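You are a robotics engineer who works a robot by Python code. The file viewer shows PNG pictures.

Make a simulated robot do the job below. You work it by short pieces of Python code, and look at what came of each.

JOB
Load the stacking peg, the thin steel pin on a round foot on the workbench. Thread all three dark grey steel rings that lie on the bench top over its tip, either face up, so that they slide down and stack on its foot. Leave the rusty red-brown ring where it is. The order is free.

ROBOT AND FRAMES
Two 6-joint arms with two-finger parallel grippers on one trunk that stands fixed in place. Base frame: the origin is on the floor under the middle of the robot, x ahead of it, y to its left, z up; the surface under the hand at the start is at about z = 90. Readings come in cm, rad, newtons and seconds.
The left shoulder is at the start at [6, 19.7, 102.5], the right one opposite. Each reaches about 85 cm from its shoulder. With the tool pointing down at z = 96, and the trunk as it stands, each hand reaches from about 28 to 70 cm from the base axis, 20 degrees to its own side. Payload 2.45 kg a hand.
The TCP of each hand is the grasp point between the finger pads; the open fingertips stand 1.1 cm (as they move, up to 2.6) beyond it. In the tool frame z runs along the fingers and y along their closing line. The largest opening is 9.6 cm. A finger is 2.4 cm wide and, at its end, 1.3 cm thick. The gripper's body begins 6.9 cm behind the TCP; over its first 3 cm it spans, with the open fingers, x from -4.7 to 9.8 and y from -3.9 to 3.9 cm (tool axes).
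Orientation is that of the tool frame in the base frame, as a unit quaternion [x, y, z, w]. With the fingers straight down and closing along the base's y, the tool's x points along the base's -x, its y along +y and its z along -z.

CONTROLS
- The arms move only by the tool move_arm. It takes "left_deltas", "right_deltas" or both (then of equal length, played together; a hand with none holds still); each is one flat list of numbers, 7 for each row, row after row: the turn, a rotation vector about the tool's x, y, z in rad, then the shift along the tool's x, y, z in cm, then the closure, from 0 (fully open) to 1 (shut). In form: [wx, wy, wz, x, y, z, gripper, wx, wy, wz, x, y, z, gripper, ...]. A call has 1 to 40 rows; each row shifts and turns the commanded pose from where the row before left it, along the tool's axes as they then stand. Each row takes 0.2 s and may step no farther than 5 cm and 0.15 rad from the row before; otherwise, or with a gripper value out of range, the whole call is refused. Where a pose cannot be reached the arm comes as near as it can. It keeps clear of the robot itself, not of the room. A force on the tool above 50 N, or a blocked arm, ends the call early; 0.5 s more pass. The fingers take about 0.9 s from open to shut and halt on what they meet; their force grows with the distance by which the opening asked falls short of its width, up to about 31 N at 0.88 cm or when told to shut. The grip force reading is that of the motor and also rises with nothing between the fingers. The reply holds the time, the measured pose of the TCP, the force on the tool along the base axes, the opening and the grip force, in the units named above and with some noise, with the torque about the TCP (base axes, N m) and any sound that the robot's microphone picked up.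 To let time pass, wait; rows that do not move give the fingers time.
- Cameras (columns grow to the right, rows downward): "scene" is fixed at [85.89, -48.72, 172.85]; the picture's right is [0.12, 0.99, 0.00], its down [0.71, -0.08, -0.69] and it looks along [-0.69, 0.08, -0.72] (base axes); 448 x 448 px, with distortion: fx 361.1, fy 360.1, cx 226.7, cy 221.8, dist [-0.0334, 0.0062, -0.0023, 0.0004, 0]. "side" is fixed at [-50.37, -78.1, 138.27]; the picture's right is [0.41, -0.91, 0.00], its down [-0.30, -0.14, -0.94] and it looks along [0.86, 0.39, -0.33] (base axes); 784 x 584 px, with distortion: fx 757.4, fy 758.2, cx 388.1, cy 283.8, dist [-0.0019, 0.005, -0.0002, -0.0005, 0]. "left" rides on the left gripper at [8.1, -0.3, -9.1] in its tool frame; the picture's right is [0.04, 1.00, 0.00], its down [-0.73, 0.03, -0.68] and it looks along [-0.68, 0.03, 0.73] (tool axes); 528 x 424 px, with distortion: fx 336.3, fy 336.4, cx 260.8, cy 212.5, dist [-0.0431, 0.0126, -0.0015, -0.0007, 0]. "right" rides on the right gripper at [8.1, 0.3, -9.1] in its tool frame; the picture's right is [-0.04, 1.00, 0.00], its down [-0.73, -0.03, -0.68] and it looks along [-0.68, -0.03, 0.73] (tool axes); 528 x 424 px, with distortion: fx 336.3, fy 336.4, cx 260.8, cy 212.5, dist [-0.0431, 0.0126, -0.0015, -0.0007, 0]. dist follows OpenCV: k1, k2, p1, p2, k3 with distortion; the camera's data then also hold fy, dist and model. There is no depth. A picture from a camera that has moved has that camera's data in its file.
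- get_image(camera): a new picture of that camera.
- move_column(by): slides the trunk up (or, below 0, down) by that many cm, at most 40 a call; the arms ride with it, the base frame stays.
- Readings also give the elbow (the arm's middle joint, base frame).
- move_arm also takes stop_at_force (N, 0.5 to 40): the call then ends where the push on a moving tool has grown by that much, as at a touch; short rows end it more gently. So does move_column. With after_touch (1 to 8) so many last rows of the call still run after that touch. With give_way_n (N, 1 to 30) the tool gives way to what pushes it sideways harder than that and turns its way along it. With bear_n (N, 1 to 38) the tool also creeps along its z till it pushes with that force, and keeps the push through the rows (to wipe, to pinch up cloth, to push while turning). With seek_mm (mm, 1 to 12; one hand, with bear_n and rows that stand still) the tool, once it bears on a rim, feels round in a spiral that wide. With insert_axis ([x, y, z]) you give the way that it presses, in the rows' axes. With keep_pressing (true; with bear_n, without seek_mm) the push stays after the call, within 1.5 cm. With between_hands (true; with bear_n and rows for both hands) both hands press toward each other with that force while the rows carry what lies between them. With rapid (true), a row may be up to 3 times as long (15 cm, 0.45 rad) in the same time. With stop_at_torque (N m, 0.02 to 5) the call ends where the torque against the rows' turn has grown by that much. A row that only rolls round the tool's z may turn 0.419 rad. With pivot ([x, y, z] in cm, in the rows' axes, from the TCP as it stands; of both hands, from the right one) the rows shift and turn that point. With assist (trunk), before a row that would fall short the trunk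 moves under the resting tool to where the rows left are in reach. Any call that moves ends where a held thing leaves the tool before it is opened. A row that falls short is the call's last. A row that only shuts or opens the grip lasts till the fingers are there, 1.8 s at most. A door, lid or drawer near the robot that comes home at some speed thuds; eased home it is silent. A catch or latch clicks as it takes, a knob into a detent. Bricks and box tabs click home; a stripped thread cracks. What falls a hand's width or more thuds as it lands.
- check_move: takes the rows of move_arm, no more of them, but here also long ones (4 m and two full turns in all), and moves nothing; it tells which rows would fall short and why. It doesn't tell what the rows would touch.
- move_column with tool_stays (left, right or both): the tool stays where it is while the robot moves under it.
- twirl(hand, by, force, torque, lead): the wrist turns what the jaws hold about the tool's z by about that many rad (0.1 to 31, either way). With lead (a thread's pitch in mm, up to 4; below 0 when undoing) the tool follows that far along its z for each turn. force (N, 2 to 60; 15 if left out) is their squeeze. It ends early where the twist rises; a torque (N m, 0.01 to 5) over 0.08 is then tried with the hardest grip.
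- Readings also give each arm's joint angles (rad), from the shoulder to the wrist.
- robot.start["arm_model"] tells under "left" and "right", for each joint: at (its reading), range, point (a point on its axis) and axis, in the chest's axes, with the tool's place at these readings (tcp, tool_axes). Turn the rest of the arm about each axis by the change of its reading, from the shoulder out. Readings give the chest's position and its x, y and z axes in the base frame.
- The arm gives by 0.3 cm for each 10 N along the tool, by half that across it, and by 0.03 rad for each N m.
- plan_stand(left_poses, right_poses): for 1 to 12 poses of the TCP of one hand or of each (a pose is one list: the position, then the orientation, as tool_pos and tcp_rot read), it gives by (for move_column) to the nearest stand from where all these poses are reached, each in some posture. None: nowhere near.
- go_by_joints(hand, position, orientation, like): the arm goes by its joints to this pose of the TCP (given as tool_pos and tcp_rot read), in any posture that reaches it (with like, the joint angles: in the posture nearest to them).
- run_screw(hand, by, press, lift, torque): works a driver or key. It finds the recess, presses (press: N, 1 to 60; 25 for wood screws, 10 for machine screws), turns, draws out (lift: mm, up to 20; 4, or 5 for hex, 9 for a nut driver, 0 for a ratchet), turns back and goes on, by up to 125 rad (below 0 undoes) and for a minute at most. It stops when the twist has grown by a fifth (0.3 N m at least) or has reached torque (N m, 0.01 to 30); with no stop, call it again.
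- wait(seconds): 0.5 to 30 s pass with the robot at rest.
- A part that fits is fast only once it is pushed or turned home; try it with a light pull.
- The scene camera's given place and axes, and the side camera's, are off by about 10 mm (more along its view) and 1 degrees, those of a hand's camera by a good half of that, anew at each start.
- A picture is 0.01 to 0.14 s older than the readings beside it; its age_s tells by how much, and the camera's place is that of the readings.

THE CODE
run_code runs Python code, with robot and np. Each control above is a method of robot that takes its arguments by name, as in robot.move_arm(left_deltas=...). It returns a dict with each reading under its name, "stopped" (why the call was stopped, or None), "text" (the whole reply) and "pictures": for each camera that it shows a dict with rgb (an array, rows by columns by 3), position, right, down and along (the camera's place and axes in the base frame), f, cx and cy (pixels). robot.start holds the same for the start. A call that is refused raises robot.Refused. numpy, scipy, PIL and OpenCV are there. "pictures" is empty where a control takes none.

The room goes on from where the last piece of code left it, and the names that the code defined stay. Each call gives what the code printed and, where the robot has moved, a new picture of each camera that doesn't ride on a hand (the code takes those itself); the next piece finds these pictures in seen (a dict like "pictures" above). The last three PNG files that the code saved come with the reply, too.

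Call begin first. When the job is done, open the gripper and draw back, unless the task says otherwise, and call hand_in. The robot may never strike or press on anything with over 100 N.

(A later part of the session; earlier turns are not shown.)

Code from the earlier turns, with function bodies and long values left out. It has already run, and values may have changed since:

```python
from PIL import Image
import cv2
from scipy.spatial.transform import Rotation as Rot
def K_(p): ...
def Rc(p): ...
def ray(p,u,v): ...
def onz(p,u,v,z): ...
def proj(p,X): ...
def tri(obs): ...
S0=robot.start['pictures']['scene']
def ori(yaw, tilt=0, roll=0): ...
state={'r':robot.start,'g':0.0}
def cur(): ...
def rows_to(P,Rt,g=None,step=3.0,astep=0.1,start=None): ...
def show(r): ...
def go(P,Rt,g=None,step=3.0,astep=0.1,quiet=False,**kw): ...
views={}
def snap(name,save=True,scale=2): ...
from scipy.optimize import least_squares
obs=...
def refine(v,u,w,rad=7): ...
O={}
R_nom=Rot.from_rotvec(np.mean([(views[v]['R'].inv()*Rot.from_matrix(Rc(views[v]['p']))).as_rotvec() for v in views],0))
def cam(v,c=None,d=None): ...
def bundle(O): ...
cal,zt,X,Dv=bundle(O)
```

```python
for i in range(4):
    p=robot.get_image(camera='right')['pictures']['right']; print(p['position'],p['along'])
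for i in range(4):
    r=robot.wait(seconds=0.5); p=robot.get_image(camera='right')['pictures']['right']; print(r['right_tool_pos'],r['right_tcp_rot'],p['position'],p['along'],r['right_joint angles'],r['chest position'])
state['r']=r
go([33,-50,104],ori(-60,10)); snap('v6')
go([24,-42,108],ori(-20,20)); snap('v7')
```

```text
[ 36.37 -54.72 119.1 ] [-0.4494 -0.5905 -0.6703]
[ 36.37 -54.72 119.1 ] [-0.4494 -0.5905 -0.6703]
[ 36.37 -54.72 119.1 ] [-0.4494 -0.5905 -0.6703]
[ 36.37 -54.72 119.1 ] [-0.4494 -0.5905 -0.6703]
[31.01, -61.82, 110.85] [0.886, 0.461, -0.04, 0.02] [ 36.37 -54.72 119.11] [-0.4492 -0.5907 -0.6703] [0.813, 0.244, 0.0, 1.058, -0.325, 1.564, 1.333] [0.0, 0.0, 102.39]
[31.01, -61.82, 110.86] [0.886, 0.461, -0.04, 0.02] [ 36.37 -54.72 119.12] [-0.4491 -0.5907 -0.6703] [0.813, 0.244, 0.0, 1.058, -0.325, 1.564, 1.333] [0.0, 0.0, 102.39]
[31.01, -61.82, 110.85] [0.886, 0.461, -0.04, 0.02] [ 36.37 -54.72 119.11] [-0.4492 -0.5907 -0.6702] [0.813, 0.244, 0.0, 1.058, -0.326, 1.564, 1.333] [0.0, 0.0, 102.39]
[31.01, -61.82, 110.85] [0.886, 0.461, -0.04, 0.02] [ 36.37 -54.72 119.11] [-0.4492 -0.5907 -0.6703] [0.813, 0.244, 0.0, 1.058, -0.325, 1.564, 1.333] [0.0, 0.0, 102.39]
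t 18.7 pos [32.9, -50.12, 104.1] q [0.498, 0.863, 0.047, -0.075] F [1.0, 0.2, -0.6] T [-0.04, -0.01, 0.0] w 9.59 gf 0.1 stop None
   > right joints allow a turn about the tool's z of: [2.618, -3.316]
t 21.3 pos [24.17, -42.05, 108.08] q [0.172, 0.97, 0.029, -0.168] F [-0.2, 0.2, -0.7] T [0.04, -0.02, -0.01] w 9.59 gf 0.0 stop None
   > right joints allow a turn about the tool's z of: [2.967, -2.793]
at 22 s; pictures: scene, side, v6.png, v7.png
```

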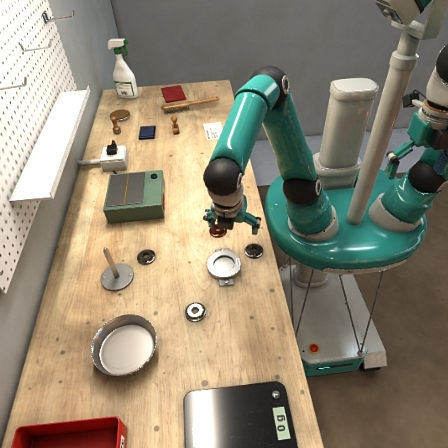

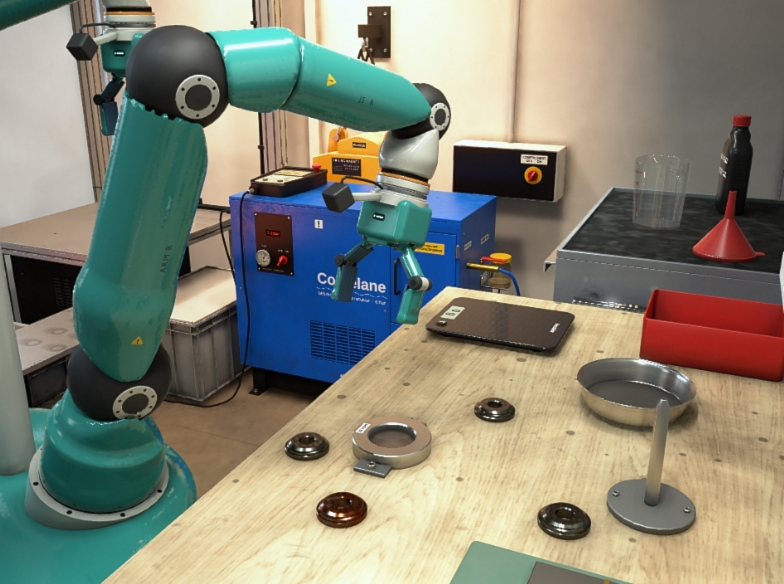

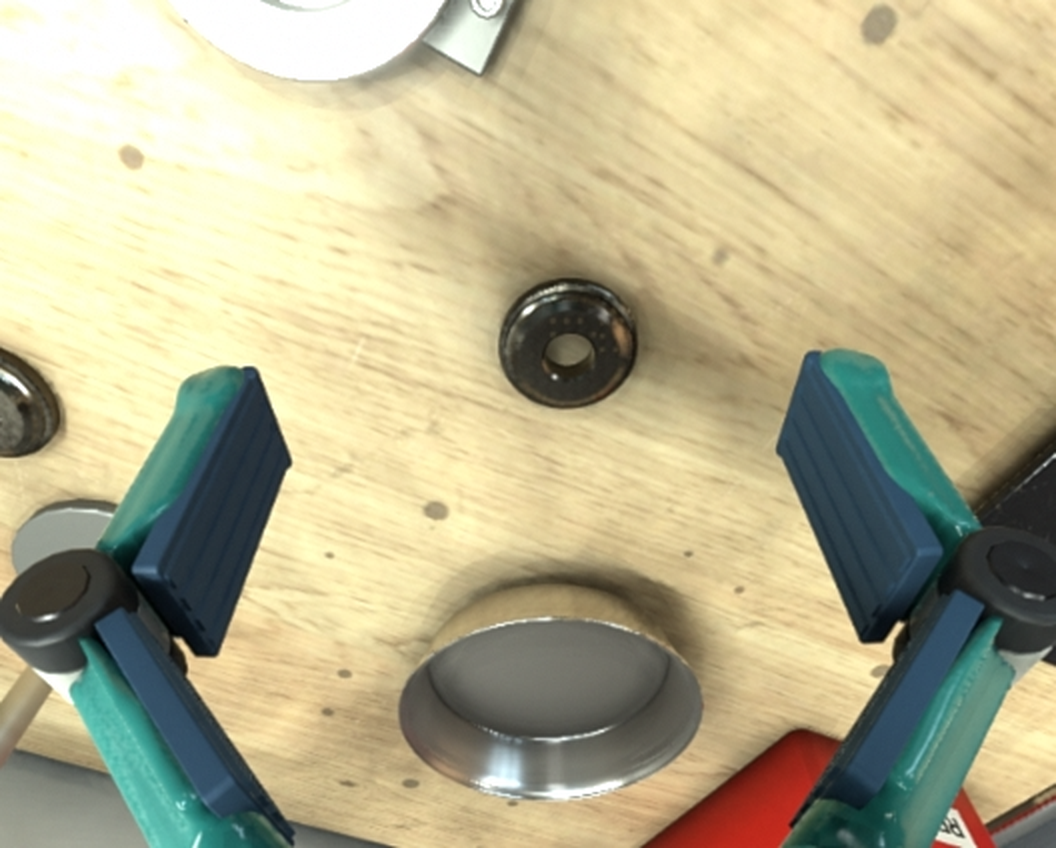

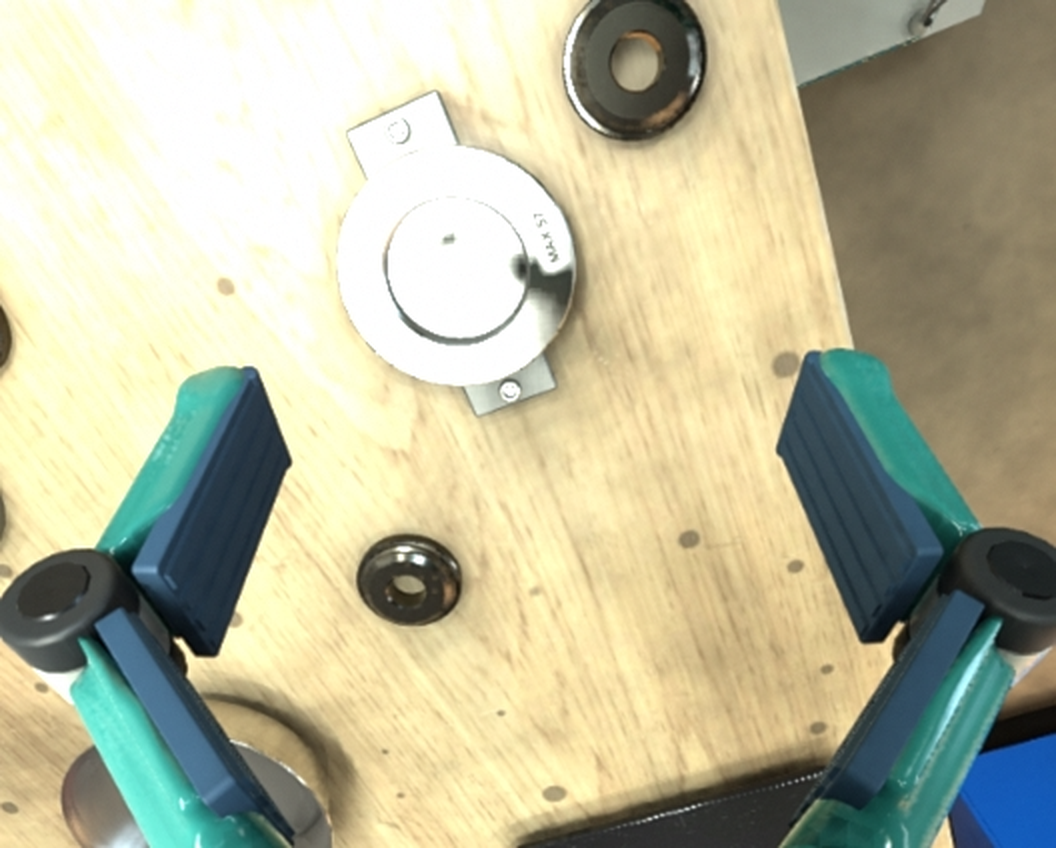

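```python
def add(k,v,a,b):
    u,w=a/2-0.25,b/2-0.25
    if k[0]=='k':
        u2,w2=refine(v,u,w,8 if k in('k3','k8','k7','k9','k12') else 5)
        if np.hypot(u2-u,w2-w)<1.5: u,w=u2,w2
    O.setdefault(k,{})[v]=(u,w)
for k,(a,b) in dict(k8=(131,157),k3=(435,510),k4=(329,555),k5=(344,674),k6=(327,712),k7=(410,783),k9=(878,24),k10=(688,553),k11=(739,590),hC=(569,357)).items(): add(k,'v6',a,b)
for k,(a,b) in dict(k8=(225,286),k9=(689,539),k10=(385,751),k11=(401,795),hC=(407,590),k12=(554,793)).items(): add(k,'v7',a,b)
for k,(a,b) in dict(k10=(735,288),k11=(768,316),k12=(914,241),hC=(669,132)).items(): add(k,'v1',a,b)
for k,(a,b) in dict(k10=(919,217),k11=(946,251),k12=(1024,323),hC=(915,24)).items(): add(k,'v2',a,b)
cal,zt,X,Dv=bundle(O)
for k in X: print(k,X[k].round(2))
for v in Dv: print(v,Dv[v].round(3))
c=cam('v7',cal,Dv['v7']); zz=X['hC'][2]
print('B',onz(c,637/2-.25,61/2-.25,zz),'dia',np.linalg.norm(onz(c,563/2,66/2,zt+.5)-onz(c,707/2,62/2,zt+.5)),'hole',np.linalg.norm(onz(c,611/2,61/2,zz)-onz(c,664/2,61/2,zz)))
c=cam('v4',cal,Dv['v4'])
print('foot',onz(c,462/2,316/2,zt+.6),np.linalg.norm(onz(c,369/2,312/2,zt+.6)-onz(c,556/2,320/2,zt+.6)))
print('pin',np.linalg.norm(onz(c,429/2,520/2,102.6)-onz(c,466/2,522/2,102.6)))
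def ov(v,curves,name,box=None,sc=6):
    c=cam(v,cal,Dv.get(v)); im=views[v]['p']['rgb']
    uv=[proj(c,q) for q in curves]
    if box is None:
        a=np.vstack(uv); box=(int(max(0,a[:,0].min()-12)),int(max(0,a[:,1].min()-12)),int(min(528,a[:,0].max()+12)),int(min(424,a[:,1].max()+12)))
    cr=cv2.resize(im[box[1]:box[3],box[0]:box[2]],None,fx=sc,fy=sc,interpolation=cv2.INTER_CUBIC)
    for q in uv:
        for x,y in q: cv2.circle(cr,(int((x-box[0]+.5)*sc),int((y-box[1]+.5)*sc)),1,(255,0,0),-1)
    if name: Image.fromarray(cr).save(name)
    return cr
def circ(c,r,R=None,n=40):
    t=np.linspace(0,2*np.pi,n,endpoint=False); q=np.c_[r*np.cos(t),r*np.sin(t),0*t]
    return np.array(c)+(q if R is None else R.apply(q))
def hcat(L):
    h=max(a.shape[0] for a in L); return np.hstack([np.pad(a,((0,h-a.shape[0]),(0,4),(0,0))) for a in L])
T=X['tip']
cv=[circ(T,0.25,n=12),circ(T-[0,0,1.2],.62,n=20),circ([T[0],T[1],zt+.6],.62,n=20),circ([T[0],T[1],zt+.6],4.5)]
Image.fromarray(hcat([ov(v,cv,None,sc=4) for v in('v3','v4','v5')])).save('o.png')
```

```text
cost 35934.79528366968 111 cal [ 5.66200e-01 -1.30090e+00  1.79780e+00 -1.08000e-02  4.73000e-02
 -4.20000e-03  8.92564e+01] sd [0.0693 0.0872 0.1876 0.0015 0.0028 0.0028 0.2058]
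k1 [ 17.38 -73.4   89.25]
k2 [ 28.7  -73.02  89.25]
k3 [ 35.47 -63.16  89.26]
k4 [ 32.23 -68.14  89.26]
k5 [ 36.14 -76.18  89.26]
k6 [ 36.6  -79.99  89.26]
k7 [ 44.02 -84.67  89.27]
k8 [ 20.04 -54.31  89.23]
s1 [ 23.25 -70.76  90.04]
tip [ 23.18 -74.42 101.92]
hA [ 16.91 -66.91  90.15]
k9 [ 39.47 -39.29  89.27]
k10 [ 47.39 -59.92  89.28]
k11 [ 51.28 -60.7   89.29]
hC [ 36.02 -53.    90.84]
k12 [ 57.61 -55.76  89.18]
v1 [ 0.163 -0.248 -0.282  0.001 -0.017  0.038]
v2 [-0.621  0.11   0.389  0.008  0.024 -0.043]
v3 [ 0.217  0.066 -0.033 -0.001  0.002  0.   ]
v4 [ 0.222  0.049 -0.021  0.008  0.006 -0.005]
v5 [ 0.068  0.06  -0.064  0.005 -0.008 -0.009]
v6 [ 0.188 -0.054  0.063  0.005 -0.003 -0.001]
v7 [-0.236  0.017 -0.052 -0.026 -0.004  0.02 ]
B [ 18.46688643 -35.69064187  90.83641813] dia 5.366168660603691 hole 1.8975462620256
foot [ 23.20173043 -73.81385528  89.85636893] 8.609455667748321
pin 1.1461280491776913
at 22 s; pictures: o.png
```

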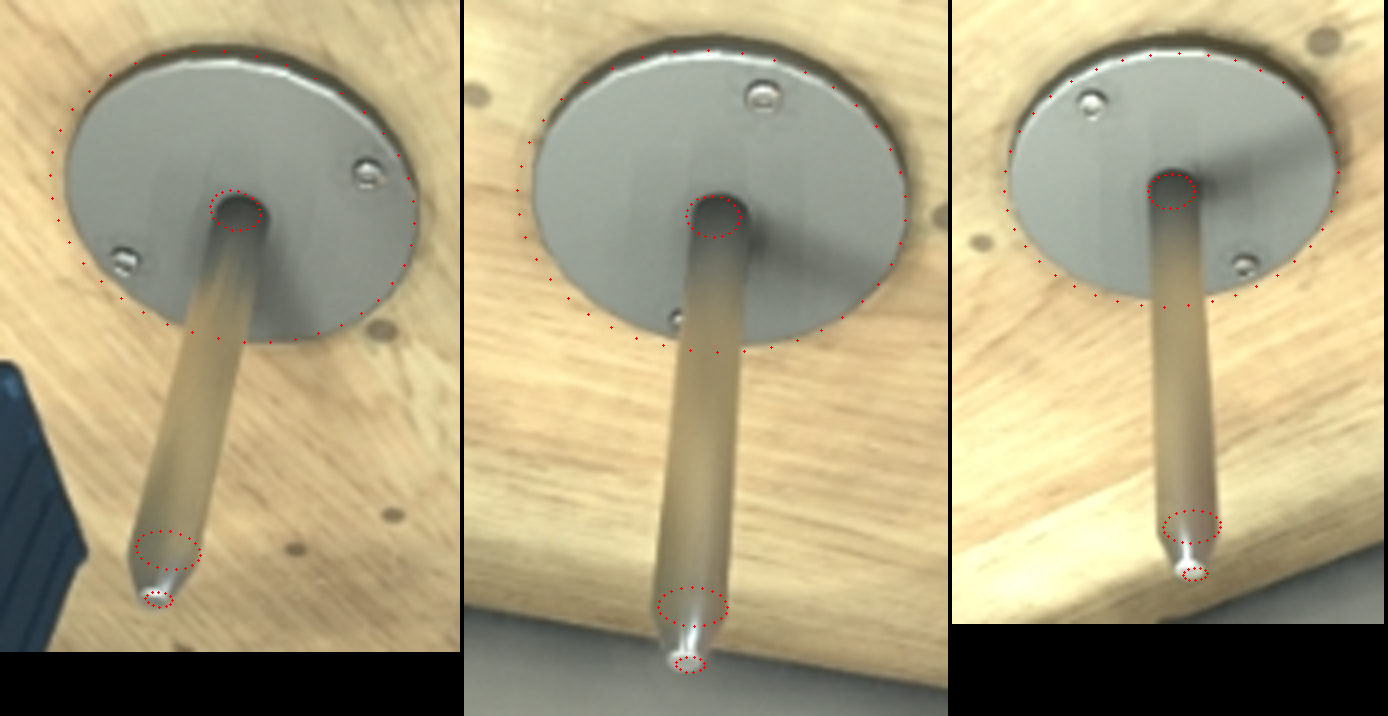

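```python
cal=np.array([0.3,-0.12,-0.356,-0.0058,0.0059,0.0005])
for k in ['k3','k8','k9','k10','k11','k12']:
    print(k,{v:onz(cam(v),*O[k][v],90.8)[:2].round(1).tolist() for v in O[k]})
```

```text
k3 {'v1': [35.7, -63.8], 'v2': [35.7, -63.8], 'v3': [35.7, -63.8], 'v4': [35.7, -64.0], 'v6': [35.7, -64.1]}
k8 {'v3': [20.1, -54.4], 'v5': [20.1, -54.4], 'v6': [20.1, -54.7], 'v7': [20.3, -54.5]}
k9 {'v6': [40.0, -39.7], 'v7': [40.0, -39.6]}
k10 {'v6': [47.8, -60.9], 'v7': [47.8, -60.8], 'v1': [47.7, -60.6], 'v2': [47.7, -60.6]}
k11 {'v6': [51.6, -61.8], 'v7': [51.6, -61.6], 'v1': [51.5, -61.5], 'v2': [51.5, -61.4]}
k12 {'v7': [54.9, -52.6], 'v1': [54.9, -52.4], 'v2': [63.0, -63.0]}
at 22 s; pictures: none, as the robot has not moved
```

```python
del O['k12']['v2']
cal,zt,X,Dv=bundle(O)
for k in ['tip','s1','hA','hC']: print(k,X[k].round(2))
for v in Dv: print(v,Dv[v].round(3))
c=cam('v7',cal,Dv['v7']); zz=X['hC'][2]
XB=onz(c,637/2-.25,61/2-.25,zz)
print('B',XB,'dia',np.linalg.norm(onz(c,563/2,66/2,zt+.5)-onz(c,707/2,62/2,zt+.5)),'hole',np.linalg.norm(onz(c,611/2,61/2,zz)-onz(c,664/2,61/2,zz)))
print('gauge',onz(c,456/2,265/2,zt+2),np.linalg.norm(onz(c,337/2,265/2,zt+2)-onz(c,576/2,265/2,zt+2)))
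c=cam('v4',cal,Dv['v4'])
print('foot',onz(c,462/2,316/2,zt+.6),np.linalg.norm(onz(c,369/2,312/2,zt+.6)-onz(c,556/2,320/2,zt+.6)))
print('pin',np.linalg.norm(onz(c,429/2,520/2,102.6)-onz(c,466/2,522/2,102.6)))
T=X['tip']
cv=[circ(T,0.25,n=12),circ(T-[0,0,1.0],.6,n=20),circ([T[0],T[1],zt+.6],.6,n=20),circ([T[0],T[1],zt+.6],4.25)]
Image.fromarray(hcat([ov(v,cv,None,sc=4) for v in('v3','v4','v5')])).save('o.png')
def ringcv(h,z0): return [circ([h[0],h[1],z0+1.2],.9,n=20),circ([h[0],h[1],z0],.9,n=20),circ([h[0],h[1],z0+.4],2.5),circ([h[0],h[1],z0+1.2],1.8)]
Image.fromarray(hcat([ov('v4',ringcv(X['hA'],zt),None,sc=5),ov('v6',ringcv(X['hC'],zt),None,sc=5),ov('v7',ringcv(XB,zt),None,sc=5)])).save('o2.png')
im=robot.start['pictures']['side']['rgb']
Image.fromarray(hcat([cv2.resize(im[y-25:y+25,x-32:x+32],None,fx=7,fy=7,interpolation=cv2.INTER_CUBIC) for x,y in[(564,520),(307,446),(494,409)]])).save('o3.png')
```

```text
cost 30.41510955682016 109 cal [ 3.13200e-01 -1.54600e-01  8.05000e-02 -6.50000e-03  6.40000e-03
  1.70000e-03  9.05035e+01] sd [0.0709 0.0884 0.1899 0.0015 0.0028 0.0028 0.2052]
tip [ 23.   -74.76 103.46]
s1 [ 23.04 -71.14  91.41]
hA [ 16.77 -66.92  91.63]
hC [ 36.71 -53.6   91.74]
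v1 [ 0.017 -0.031 -0.026 -0.    -0.001  0.   ]
v2 [-0.073  0.025  0.046 -0.001 -0.001 -0.001]
v3 [ 0.037 -0.016 -0.003 -0.001 -0.001  0.   ]
v4 [ 0.02   0.035 -0.011  0.001  0.002  0.   ]
v5 [ 0.002 -0.03  -0.006  0.     0.     0.   ]
v6 [-0.003  0.024 -0.041  0.001  0.001  0.   ]
v7 [ 0.    -0.006  0.04  -0.001  0.    -0.001]
B [ 18.72590282 -35.52369856  91.74480508] dia 5.379352003786593 hole 1.926658314501269
gauge [ 22.89741472 -44.50803598  92.50350745] 9.413773823098778
foot [ 22.91994668 -74.37933507  91.10350745] 8.818526236034337
pin 1.323805023025921
at 22 s; pictures: o.png, o2.png, o3.png
```

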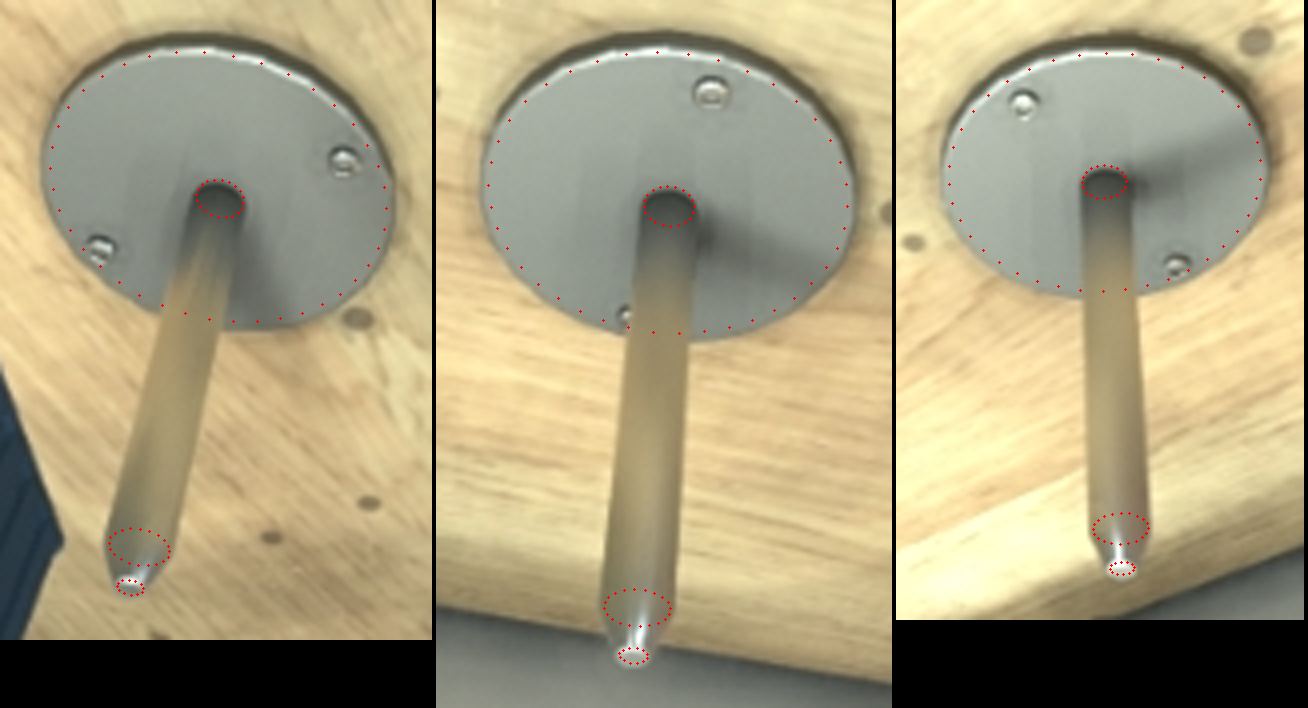

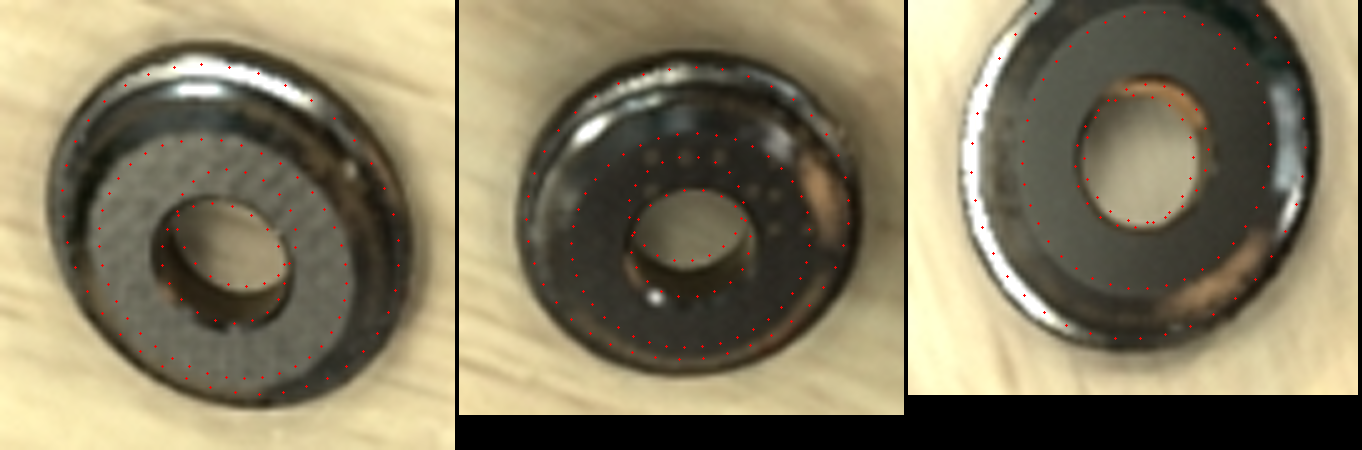

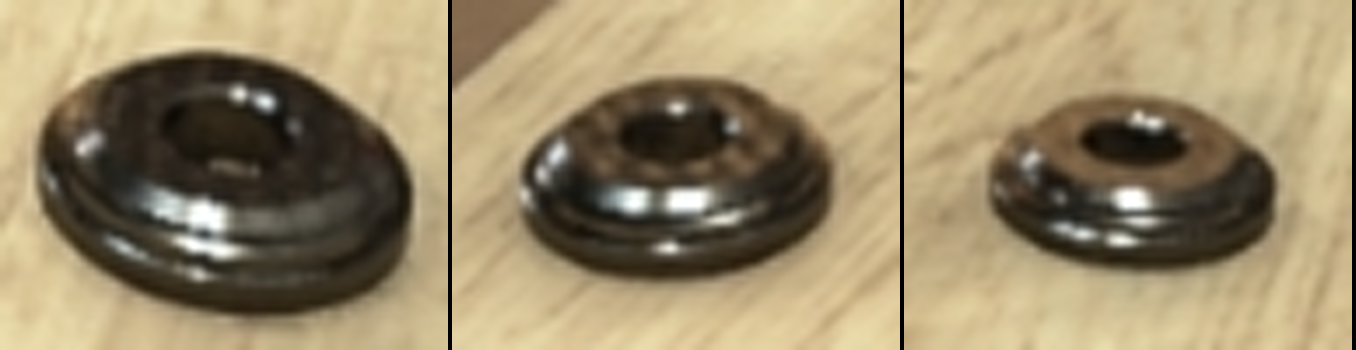

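```python
print('shelf',tri([(S0,54,197),(cam('v1'),44,398)]))
def grip(g,n=1):
    state['g']=g; r=robot.move_arm(right_deltas=[0,0,0,0,0,0,g]*n); state['r']=r; show(r); return r
def down(d,step=0.1,F=3,**kw):
    P,R=cur(); n=int(round(d/step)); v=R.inv().apply([0,0,-step])
    r=robot.move_arm(right_deltas=[0,0,0,*map(float,v),state['g']]*n,stop_at_force=F,**kw); state['r']=r; show(r); return r
def rel(d,g=None,n=1):
    P,R=cur(); v=R.inv().apply(np.array(d,float)/n)
    if g is not None: state['g']=g
    r=robot.move_arm(right_deltas=[0,0,0,*map(float,v),state['g']]*n); state['r']=r; show(r); return r
def hold(s=0.6):
    r=robot.wait(seconds=s); state['r']=r; show(r); return r
go([29,-57,102],ori(-60),g=0.45)
go([29,-57,94.5],ori(-60),step=2)
hold()
down(2.8,0.07,2.5)
hold()
snap('t1')
```

```text
shelf (array([ 20.38648297, -80.78475581, 118.44212647]), [array([-0.6, -2.8]), array([ 6.7, -5.7])])
t 23.8 pos [28.78, -56.74, 101.96] q [0.503, 0.864, 0.0, -0.003] F [0.3, 0.0, 0.2] T [0.01, -0.01, -0.02] w 5.25 gf 0.1 stop None
   > right joints allow a turn about the tool's z of: [2.618, -3.142]
t 25.0 pos [29.03, -57.19, 94.33] q [0.499, 0.866, 0.001, 0.002] F [0.4, 0.5, 0.5] T [0.02, 0.0, 0.01] w 5.25 gf 0.1 stop None
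   > right joints allow a turn about the tool's z of: [2.618, -3.142]
t 25.6 pos [29.03, -57.18, 94.35] q [0.499, 0.866, 0.001, 0.002] F [0.0, 0.2, -0.1] T [-0.04, 0.0, -0.04] w 5.25 gf 0.0 stop None
t 32.6 pos [29.22, -57.13, 92.37] q [0.499, 0.866, 0.001, 0.001] F [-1.1, 0.5, 1.7] T [-0.02, 0.04, -0.01] w 5.31 gf 0.7 stop stopped in row 33 (right hand): the force on the tool changed by as much as was asked; the commanded pose now lies on the row's line, as far along as the tool got
   > right joints allow a turn about the tool's z of: [2.618, -3.142]
   > stopped in row 33 (right hand): the force on the tool changed by as much as was asked; the commanded pose now lies on the row's line, as far along as the tool got
t 33.2 pos [29.2, -57.13, 92.38] q [0.499, 0.866, 0.0, 0.001] F [1.4, 0.4, 2.7] T [-0.03, 0.06, 0.05] w 5.22 gf 0.1 stop None
at 34 s; pictures: scene, side, t1.png
```

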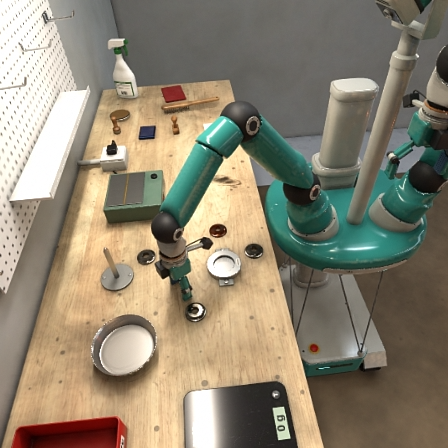

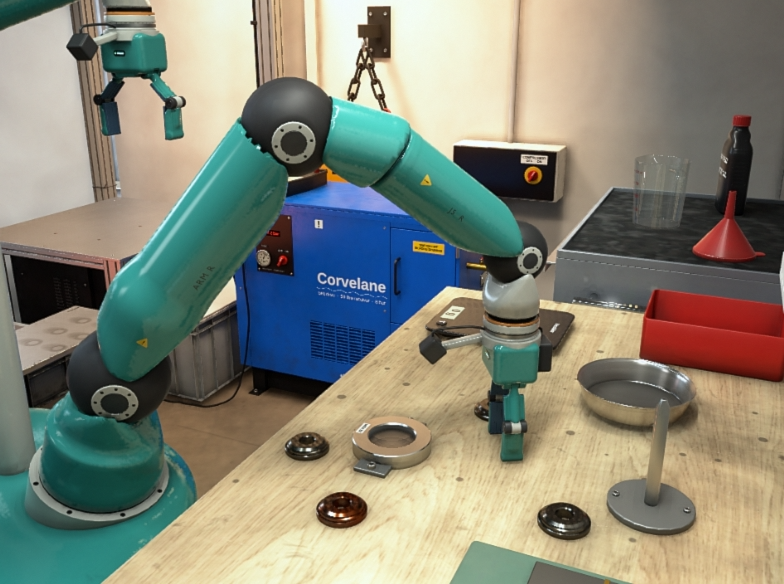

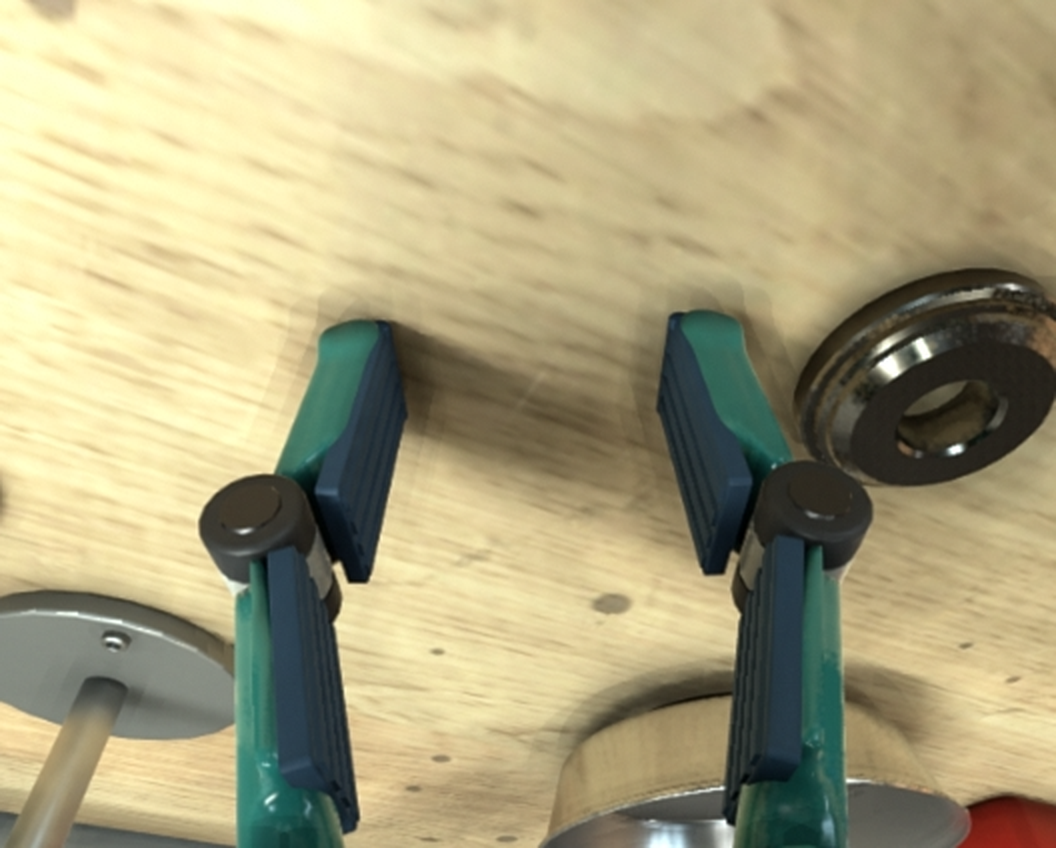

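```python
rel([0,0,3],n=2)
go([28,-56,110],ori(-70))
go([30,-58,116],ori(-95,-40)); snap('s1')
go([14,-58,118],ori(-65,-40)); snap('s2')
```

```text
t 34.4 pos [29.29, -57.12, 95.33] q [0.499, 0.866, 0.001, 0.002] F [-0.6, 0.1, -0.6] T [-0.03, -0.01, -0.03] w 5.22 gf 0.0 stop None
   > right joints allow a turn about the tool's z of: [2.618, -3.142]
t 35.9 pos [27.77, -56.17, 109.97] q [0.571, 0.821, -0.005, -0.002] F [0.3, 0.5, -0.3] T [-0.04, 0.0, -0.01] w 5.22 gf 0.0 stop None
   > right joints allow a turn about the tool's z of: [2.618, -3.316]
t 38.1 pos [30.06, -57.87, 116.04] q [0.696, 0.633, -0.248, 0.231] F [0.2, 0.0, -0.3] T [0.0, 0.03, 0.0] w 5.22 gf 0.1 stop None
   > right joints allow a turn about the tool's z of: [1.571, -4.363]
t 40.3 pos [14.02, -58.2, 118.17] q [0.505, 0.792, -0.186, 0.288] F [0.0, 0.3, 0.1] T [0.02, -0.02, 0.02] w 5.22 gf 0.0 stop None
   > right joints allow a turn about the tool's z of: [3.316, -2.618]
at 41 s; pictures: scene, side, s1.png, s2.png
```

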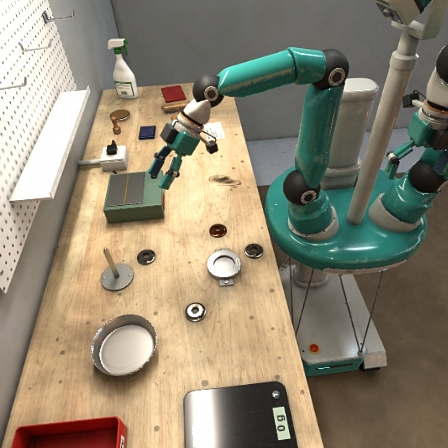

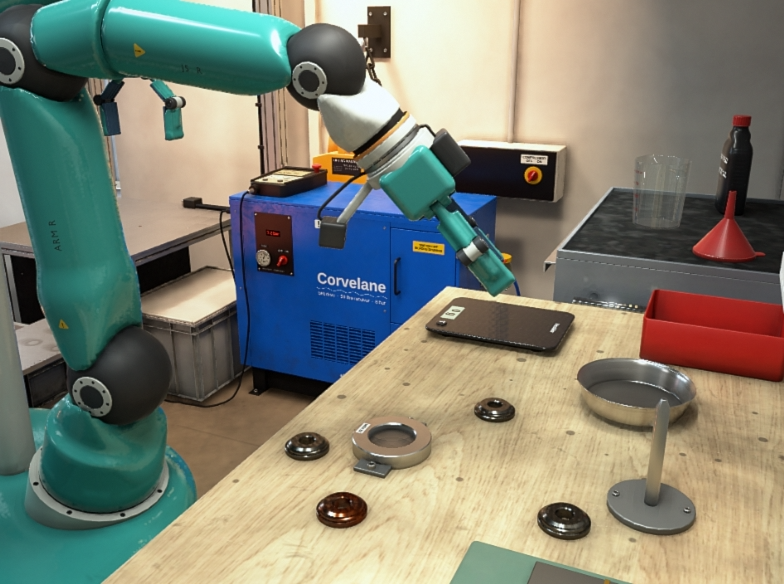

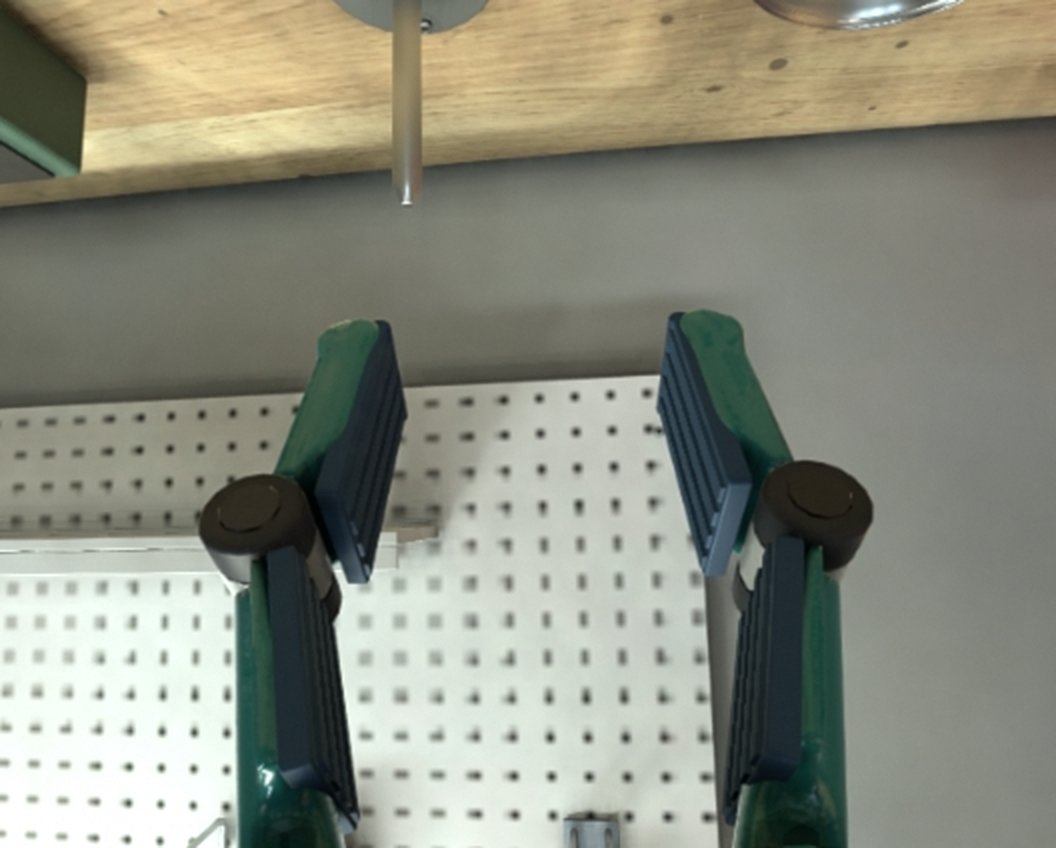

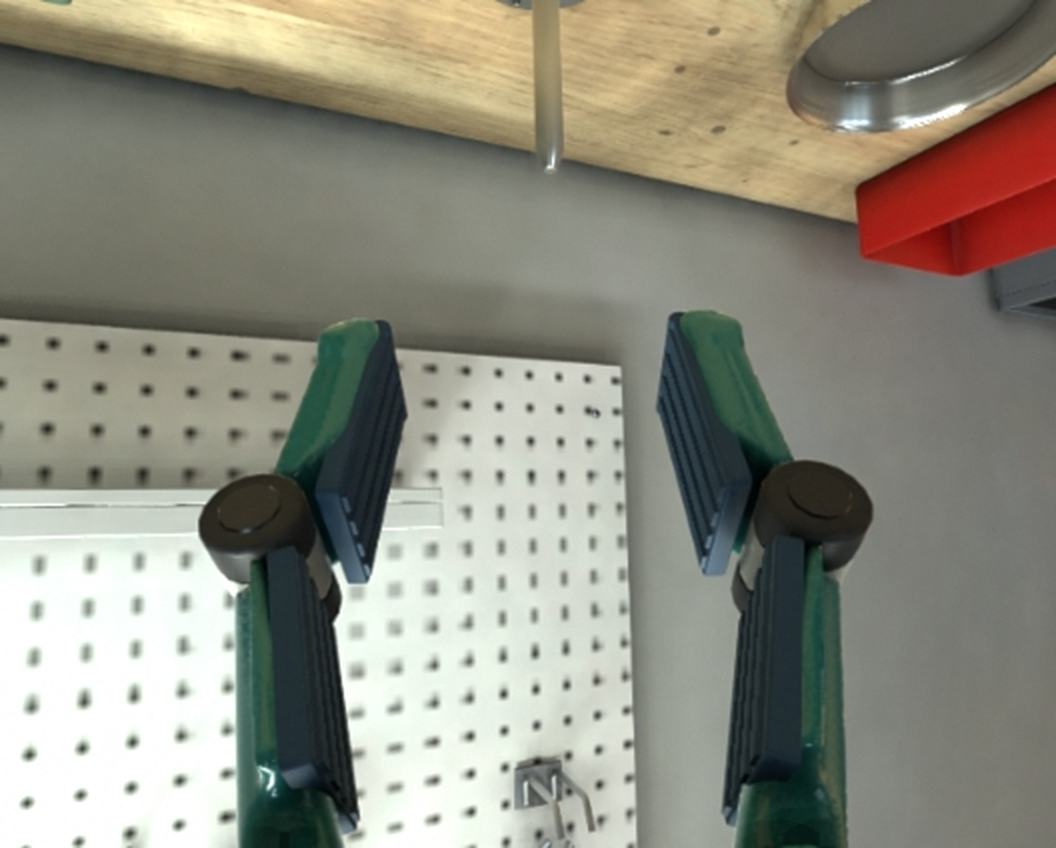

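```python
print('shelf',tri([(cam('s1'),397/2,568/2),(cam('s2'),443/2,526/2)]))
print('shelf',tri([(cam('s1'),397/2,533/2),(cam('s2'),442/2,489/2)]))
for k,(a,b) in dict(tip=(407,204),k6=(667,19),k7=(778,64)).items(): add(k,'s1',a,b)
for k,(a,b) in dict(tip=(550,171),k6=(680,69),k5=(713,31),k7=(717,129)).items(): add(k,'s2',a,b)
for k,(a,b) in dict(k3=(611,603),k4=(437,651),k5=(441,758),k6=(413,788),k10=(965,645),k11=(1013,679),s1=(115,643),hC=(951,419)).items(): add(k,'t1',a,b)
for k in ['k3','k4','k5','k6','k7','k10','k11']:
    print(k,{v:onz(cam(v),*O[k][v],zt)[:2].round(1).tolist() for v in O[k]})
cal,zt,X,Dv=bundle(O)
for k in ['tip','s1','hA','hC']: print(k,X[k].round(2))
for v in Dv: print(v,Dv[v].round(3))
for v in views:
    V=views[v];p=V['p']; print(v,V['R'].inv().apply(p['position']-V['P']).round(2))
```

```text
shelf (array([ 19.90423752, -82.61465431, 120.56805613]), [array([0. , 0.5]), array([-0.1, -0.5])])
shelf (array([ 19.9011044 , -82.70067054, 118.5981298 ]), [array([0., 0.]), array([-0., -0.])])
k3 {'v1': [35.7, -63.8], 'v2': [35.7, -63.8], 'v3': [35.6, -63.8], 'v4': [35.6, -64.0], 'v6': [35.6, -64.0], 't1': [35.7, -63.9]}
k4 {'v1': [32.3, -68.8], 'v2': [32.3, -68.8], 'v3': [32.2, -68.8], 'v4': [32.2, -68.9], 'v5': [32.2, -68.8], 'v6': [32.2, -69.0], 't1': [32.3, -68.9]}
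k5 {'v1': [36.0, -77.2], 'v2': [36.0, -77.1], 'v3': [35.9, -77.1], 'v4': [35.9, -77.3], 'v5': [35.9, -77.1], 'v6': [35.9, -77.4], 's2': [35.9, -76.8], 't1': [36.0, -77.3]}
k6 {'v1': [36.3, -81.1], 'v2': [36.4, -81.0], 'v3': [36.2, -81.0], 'v4': [36.2, -81.2], 'v5': [36.3, -81.1], 'v6': [36.3, -81.3], 's1': [36.3, -80.8], 's2': [36.3, -80.7], 't1': [36.4, -81.3]}
k7 {'v1': [43.6, -86.0], 'v2': [43.6, -85.9], 'v3': [43.5, -86.0], 'v4': [43.5, -86.2], 'v5': [43.6, -86.0], 'v6': [43.6, -86.3], 's1': [43.6, -85.7], 's2': [43.6, -85.6]}
k10 {'v6': [47.7, -60.8], 'v7': [47.5, -60.7], 'v1': [47.7, -60.6], 'v2': [47.7, -60.7], 't1': [47.8, -60.7]}
k11 {'v6': [51.5, -61.6], 'v7': [51.3, -61.5], 'v1': [51.5, -61.5], 'v2': [51.5, -61.5], 't1': [51.6, -61.5]}
cost 43.22174157751787 139 cal [ 3.03100e-01 -2.46800e-01  3.40300e-01 -6.00000e-03  9.20000e-03
 -6.00000e-04  9.02993e+01] sd [0.0594 0.0711 0.1149 0.0013 0.002  0.0018 0.1308]
tip [ 23.02 -74.72 103.23]
s1 [ 23.06 -71.08  91.28]
hA [ 16.78 -66.92  91.43]
hC [ 36.59 -53.54  91.62]
s1 [ 0.008 -0.011  0.022 -0.001  0.001 -0.001]
s2 [-0.002 -0.009 -0.008 -0.001 -0.002  0.   ]
t1 [-0.016 -0.03  -0.023  0.    -0.     0.002]
v1 [ 0.006 -0.015 -0.023  0.001 -0.001  0.   ]
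v2 [-0.075  0.049  0.049  0.    -0.001 -0.   ]
v3 [ 0.046 -0.005 -0.006 -0.001  0.     0.   ]
v4 [ 0.036  0.046 -0.008  0.002  0.002  0.   ]
v5 [ 0.005 -0.029 -0.013  0.    -0.    -0.   ]
v6 [-0.012  0.023 -0.031  0.001  0.001 -0.   ]
v7 [ 0.005 -0.018  0.041 -0.001 -0.    -0.001]
v1 [ 8.15  0.47 -9.14]
v2 [ 8.03  0.44 -8.86]
v3 [ 8.11  0.39 -8.98]
v4 [ 8.08  0.27 -9.04]
v5 [ 8.11  0.28 -9.03]
v6 [ 8.12  0.34 -9.1 ]
v7 [ 8.14  0.38 -8.83]
t1 [ 8.09  0.32 -9.07]
s1 [ 8.04  0.3  -9.  ]
s2 [ 8.13  0.4  -9.16]
at 41 s; pictures: none, as the robot has not moved
```

```python
t_nom=np.array([8.1,0.33,-9.05])
def tcp_cam(v):
    p=views[v]['p']; Rt=Rot.from_matrix(Rc(p))*R_nom.inv()
    return np.array(p['position'])-Rt.apply(t_nom),Rt
def ringcv(h,z0=None):
    z0=zt if z0 is None else z0
    return [circ([h[0],h[1],z0+1.3],.95,n=20),circ([h[0],h[1],z0+.45],2.7),circ([h[0],h[1],z0+1.3],1.9)]
go([30,-55,110],ori(-60),g=0.25)
go([36.6,-53.55,101],ori(-60))
go([36.6,-53.55,96],ori(-60),step=1.5)
snap('c1'); print(tcp_cam('c1')[0],tcp_cam('t1')[0])
ov('c1',ringcv(X['hC']),'o.png');
```

```text
t 42.8 pos [29.88, -54.9, 110.0] q [0.503, 0.864, 0.001, -0.004] F [-0.3, 0.2, 0.0] T [-0.02, -0.04, -0.02] w 7.17 gf 0.0 stop None
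   > right joints allow a turn about the tool's z of: [2.618, -3.142]
t 44.1 pos [36.78, -53.4, 100.9] q [0.499, 0.866, -0.001, 0.005] F [-0.1, -0.7, -0.6] T [0.01, 0.04, -0.02] w 7.17 gf 0.2 stop None
   > right joints allow a turn about the tool's z of: [2.443, -3.316]
t 45.4 pos [36.58, -53.58, 96.15] q [0.499, 0.866, 0.003, -0.001] F [0.6, 0.2, -0.1] T [-0.01, 0.02, 0.01] w 7.17 gf 0.1 stop None
   > right joints allow a turn about the tool's z of: [2.443, -3.316]
[ 36.68055856 -53.52004137  96.19602521] [ 29.19364064 -57.11682309  92.39249049]
at 46 s; pictures: scene, side, c1.png, o.png
```

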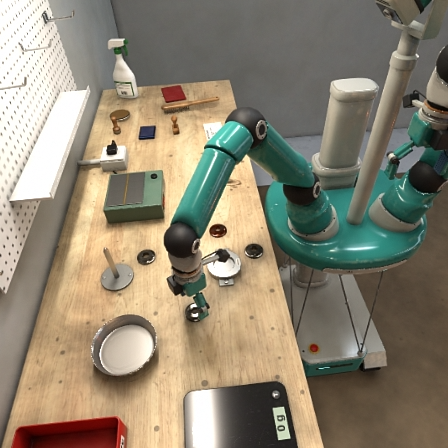

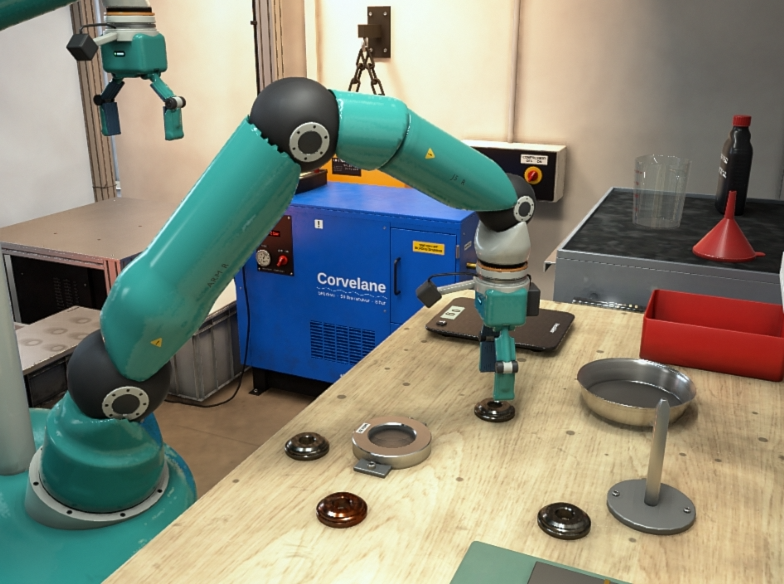

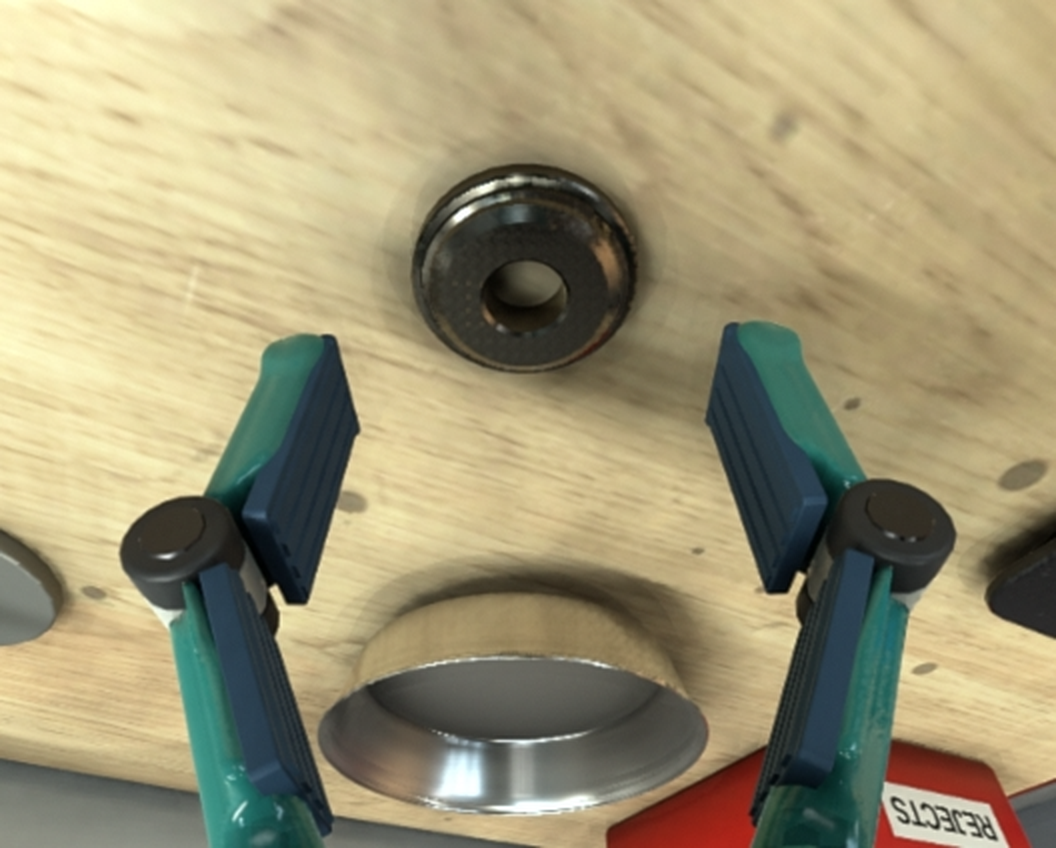

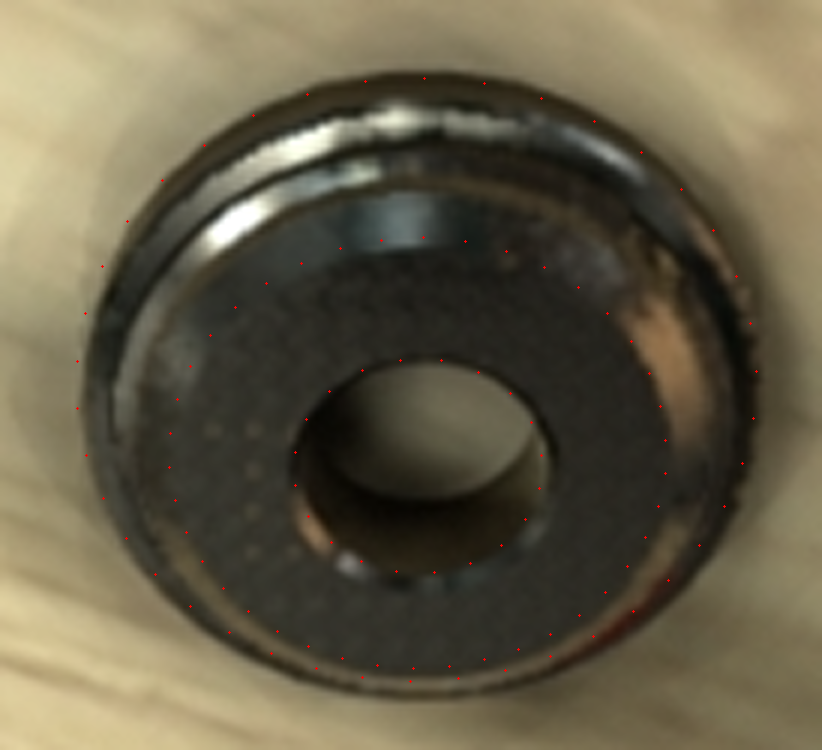

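```python
def tcpnow():
    p=robot.get_image(camera='right')['pictures']['right']; Rt=Rot.from_matrix(Rc(p))*R_nom.inv()
    return np.array(p['position'])-Rt.apply(t_nom),Rt
def fine(P,Rt=None,step=0.5,**kw):
    p0,r0=tcpnow(); rows=rows_to(P,r0 if Rt is None else Rt,None,step,0.05,start=(p0,r0))
    r=robot.move_arm(right_deltas=rows,**kw); state['r']=r; show(r); print('   camTCP',tcpnow()[0].round(2)); return r
fine([36.6,-53.55,93.2],ori(-60),stop_at_force=5)
fine([36.6,-53.55,92.52],step=0.15,stop_at_force=3)
snap('c2')
```

```text
t 47.4 pos [36.57, -53.66, 93.11] q [0.499, 0.867, 0.0, -0.001] F [-0.3, -0.2, 0.4] T [0.01, 0.0, -0.03] w 7.17 gf 0.1 stop None
   > right joints allow a turn about the tool's z of: [2.443, -3.491]
   camTCP [ 36.67 -53.68  93.16]
t 48.7 pos [36.44, -53.45, 92.56] q [0.499, 0.867, 0.0, -0.001] F [-0.3, -0.7, 0.0] T [0.02, -0.03, -0.01] w 7.17 gf 0.1 stop None
   > right joints allow a turn about the tool's z of: [2.443, -3.491]
   camTCP [ 36.56 -53.48  92.49]
at 49 s; pictures: scene, side, c2.png
```

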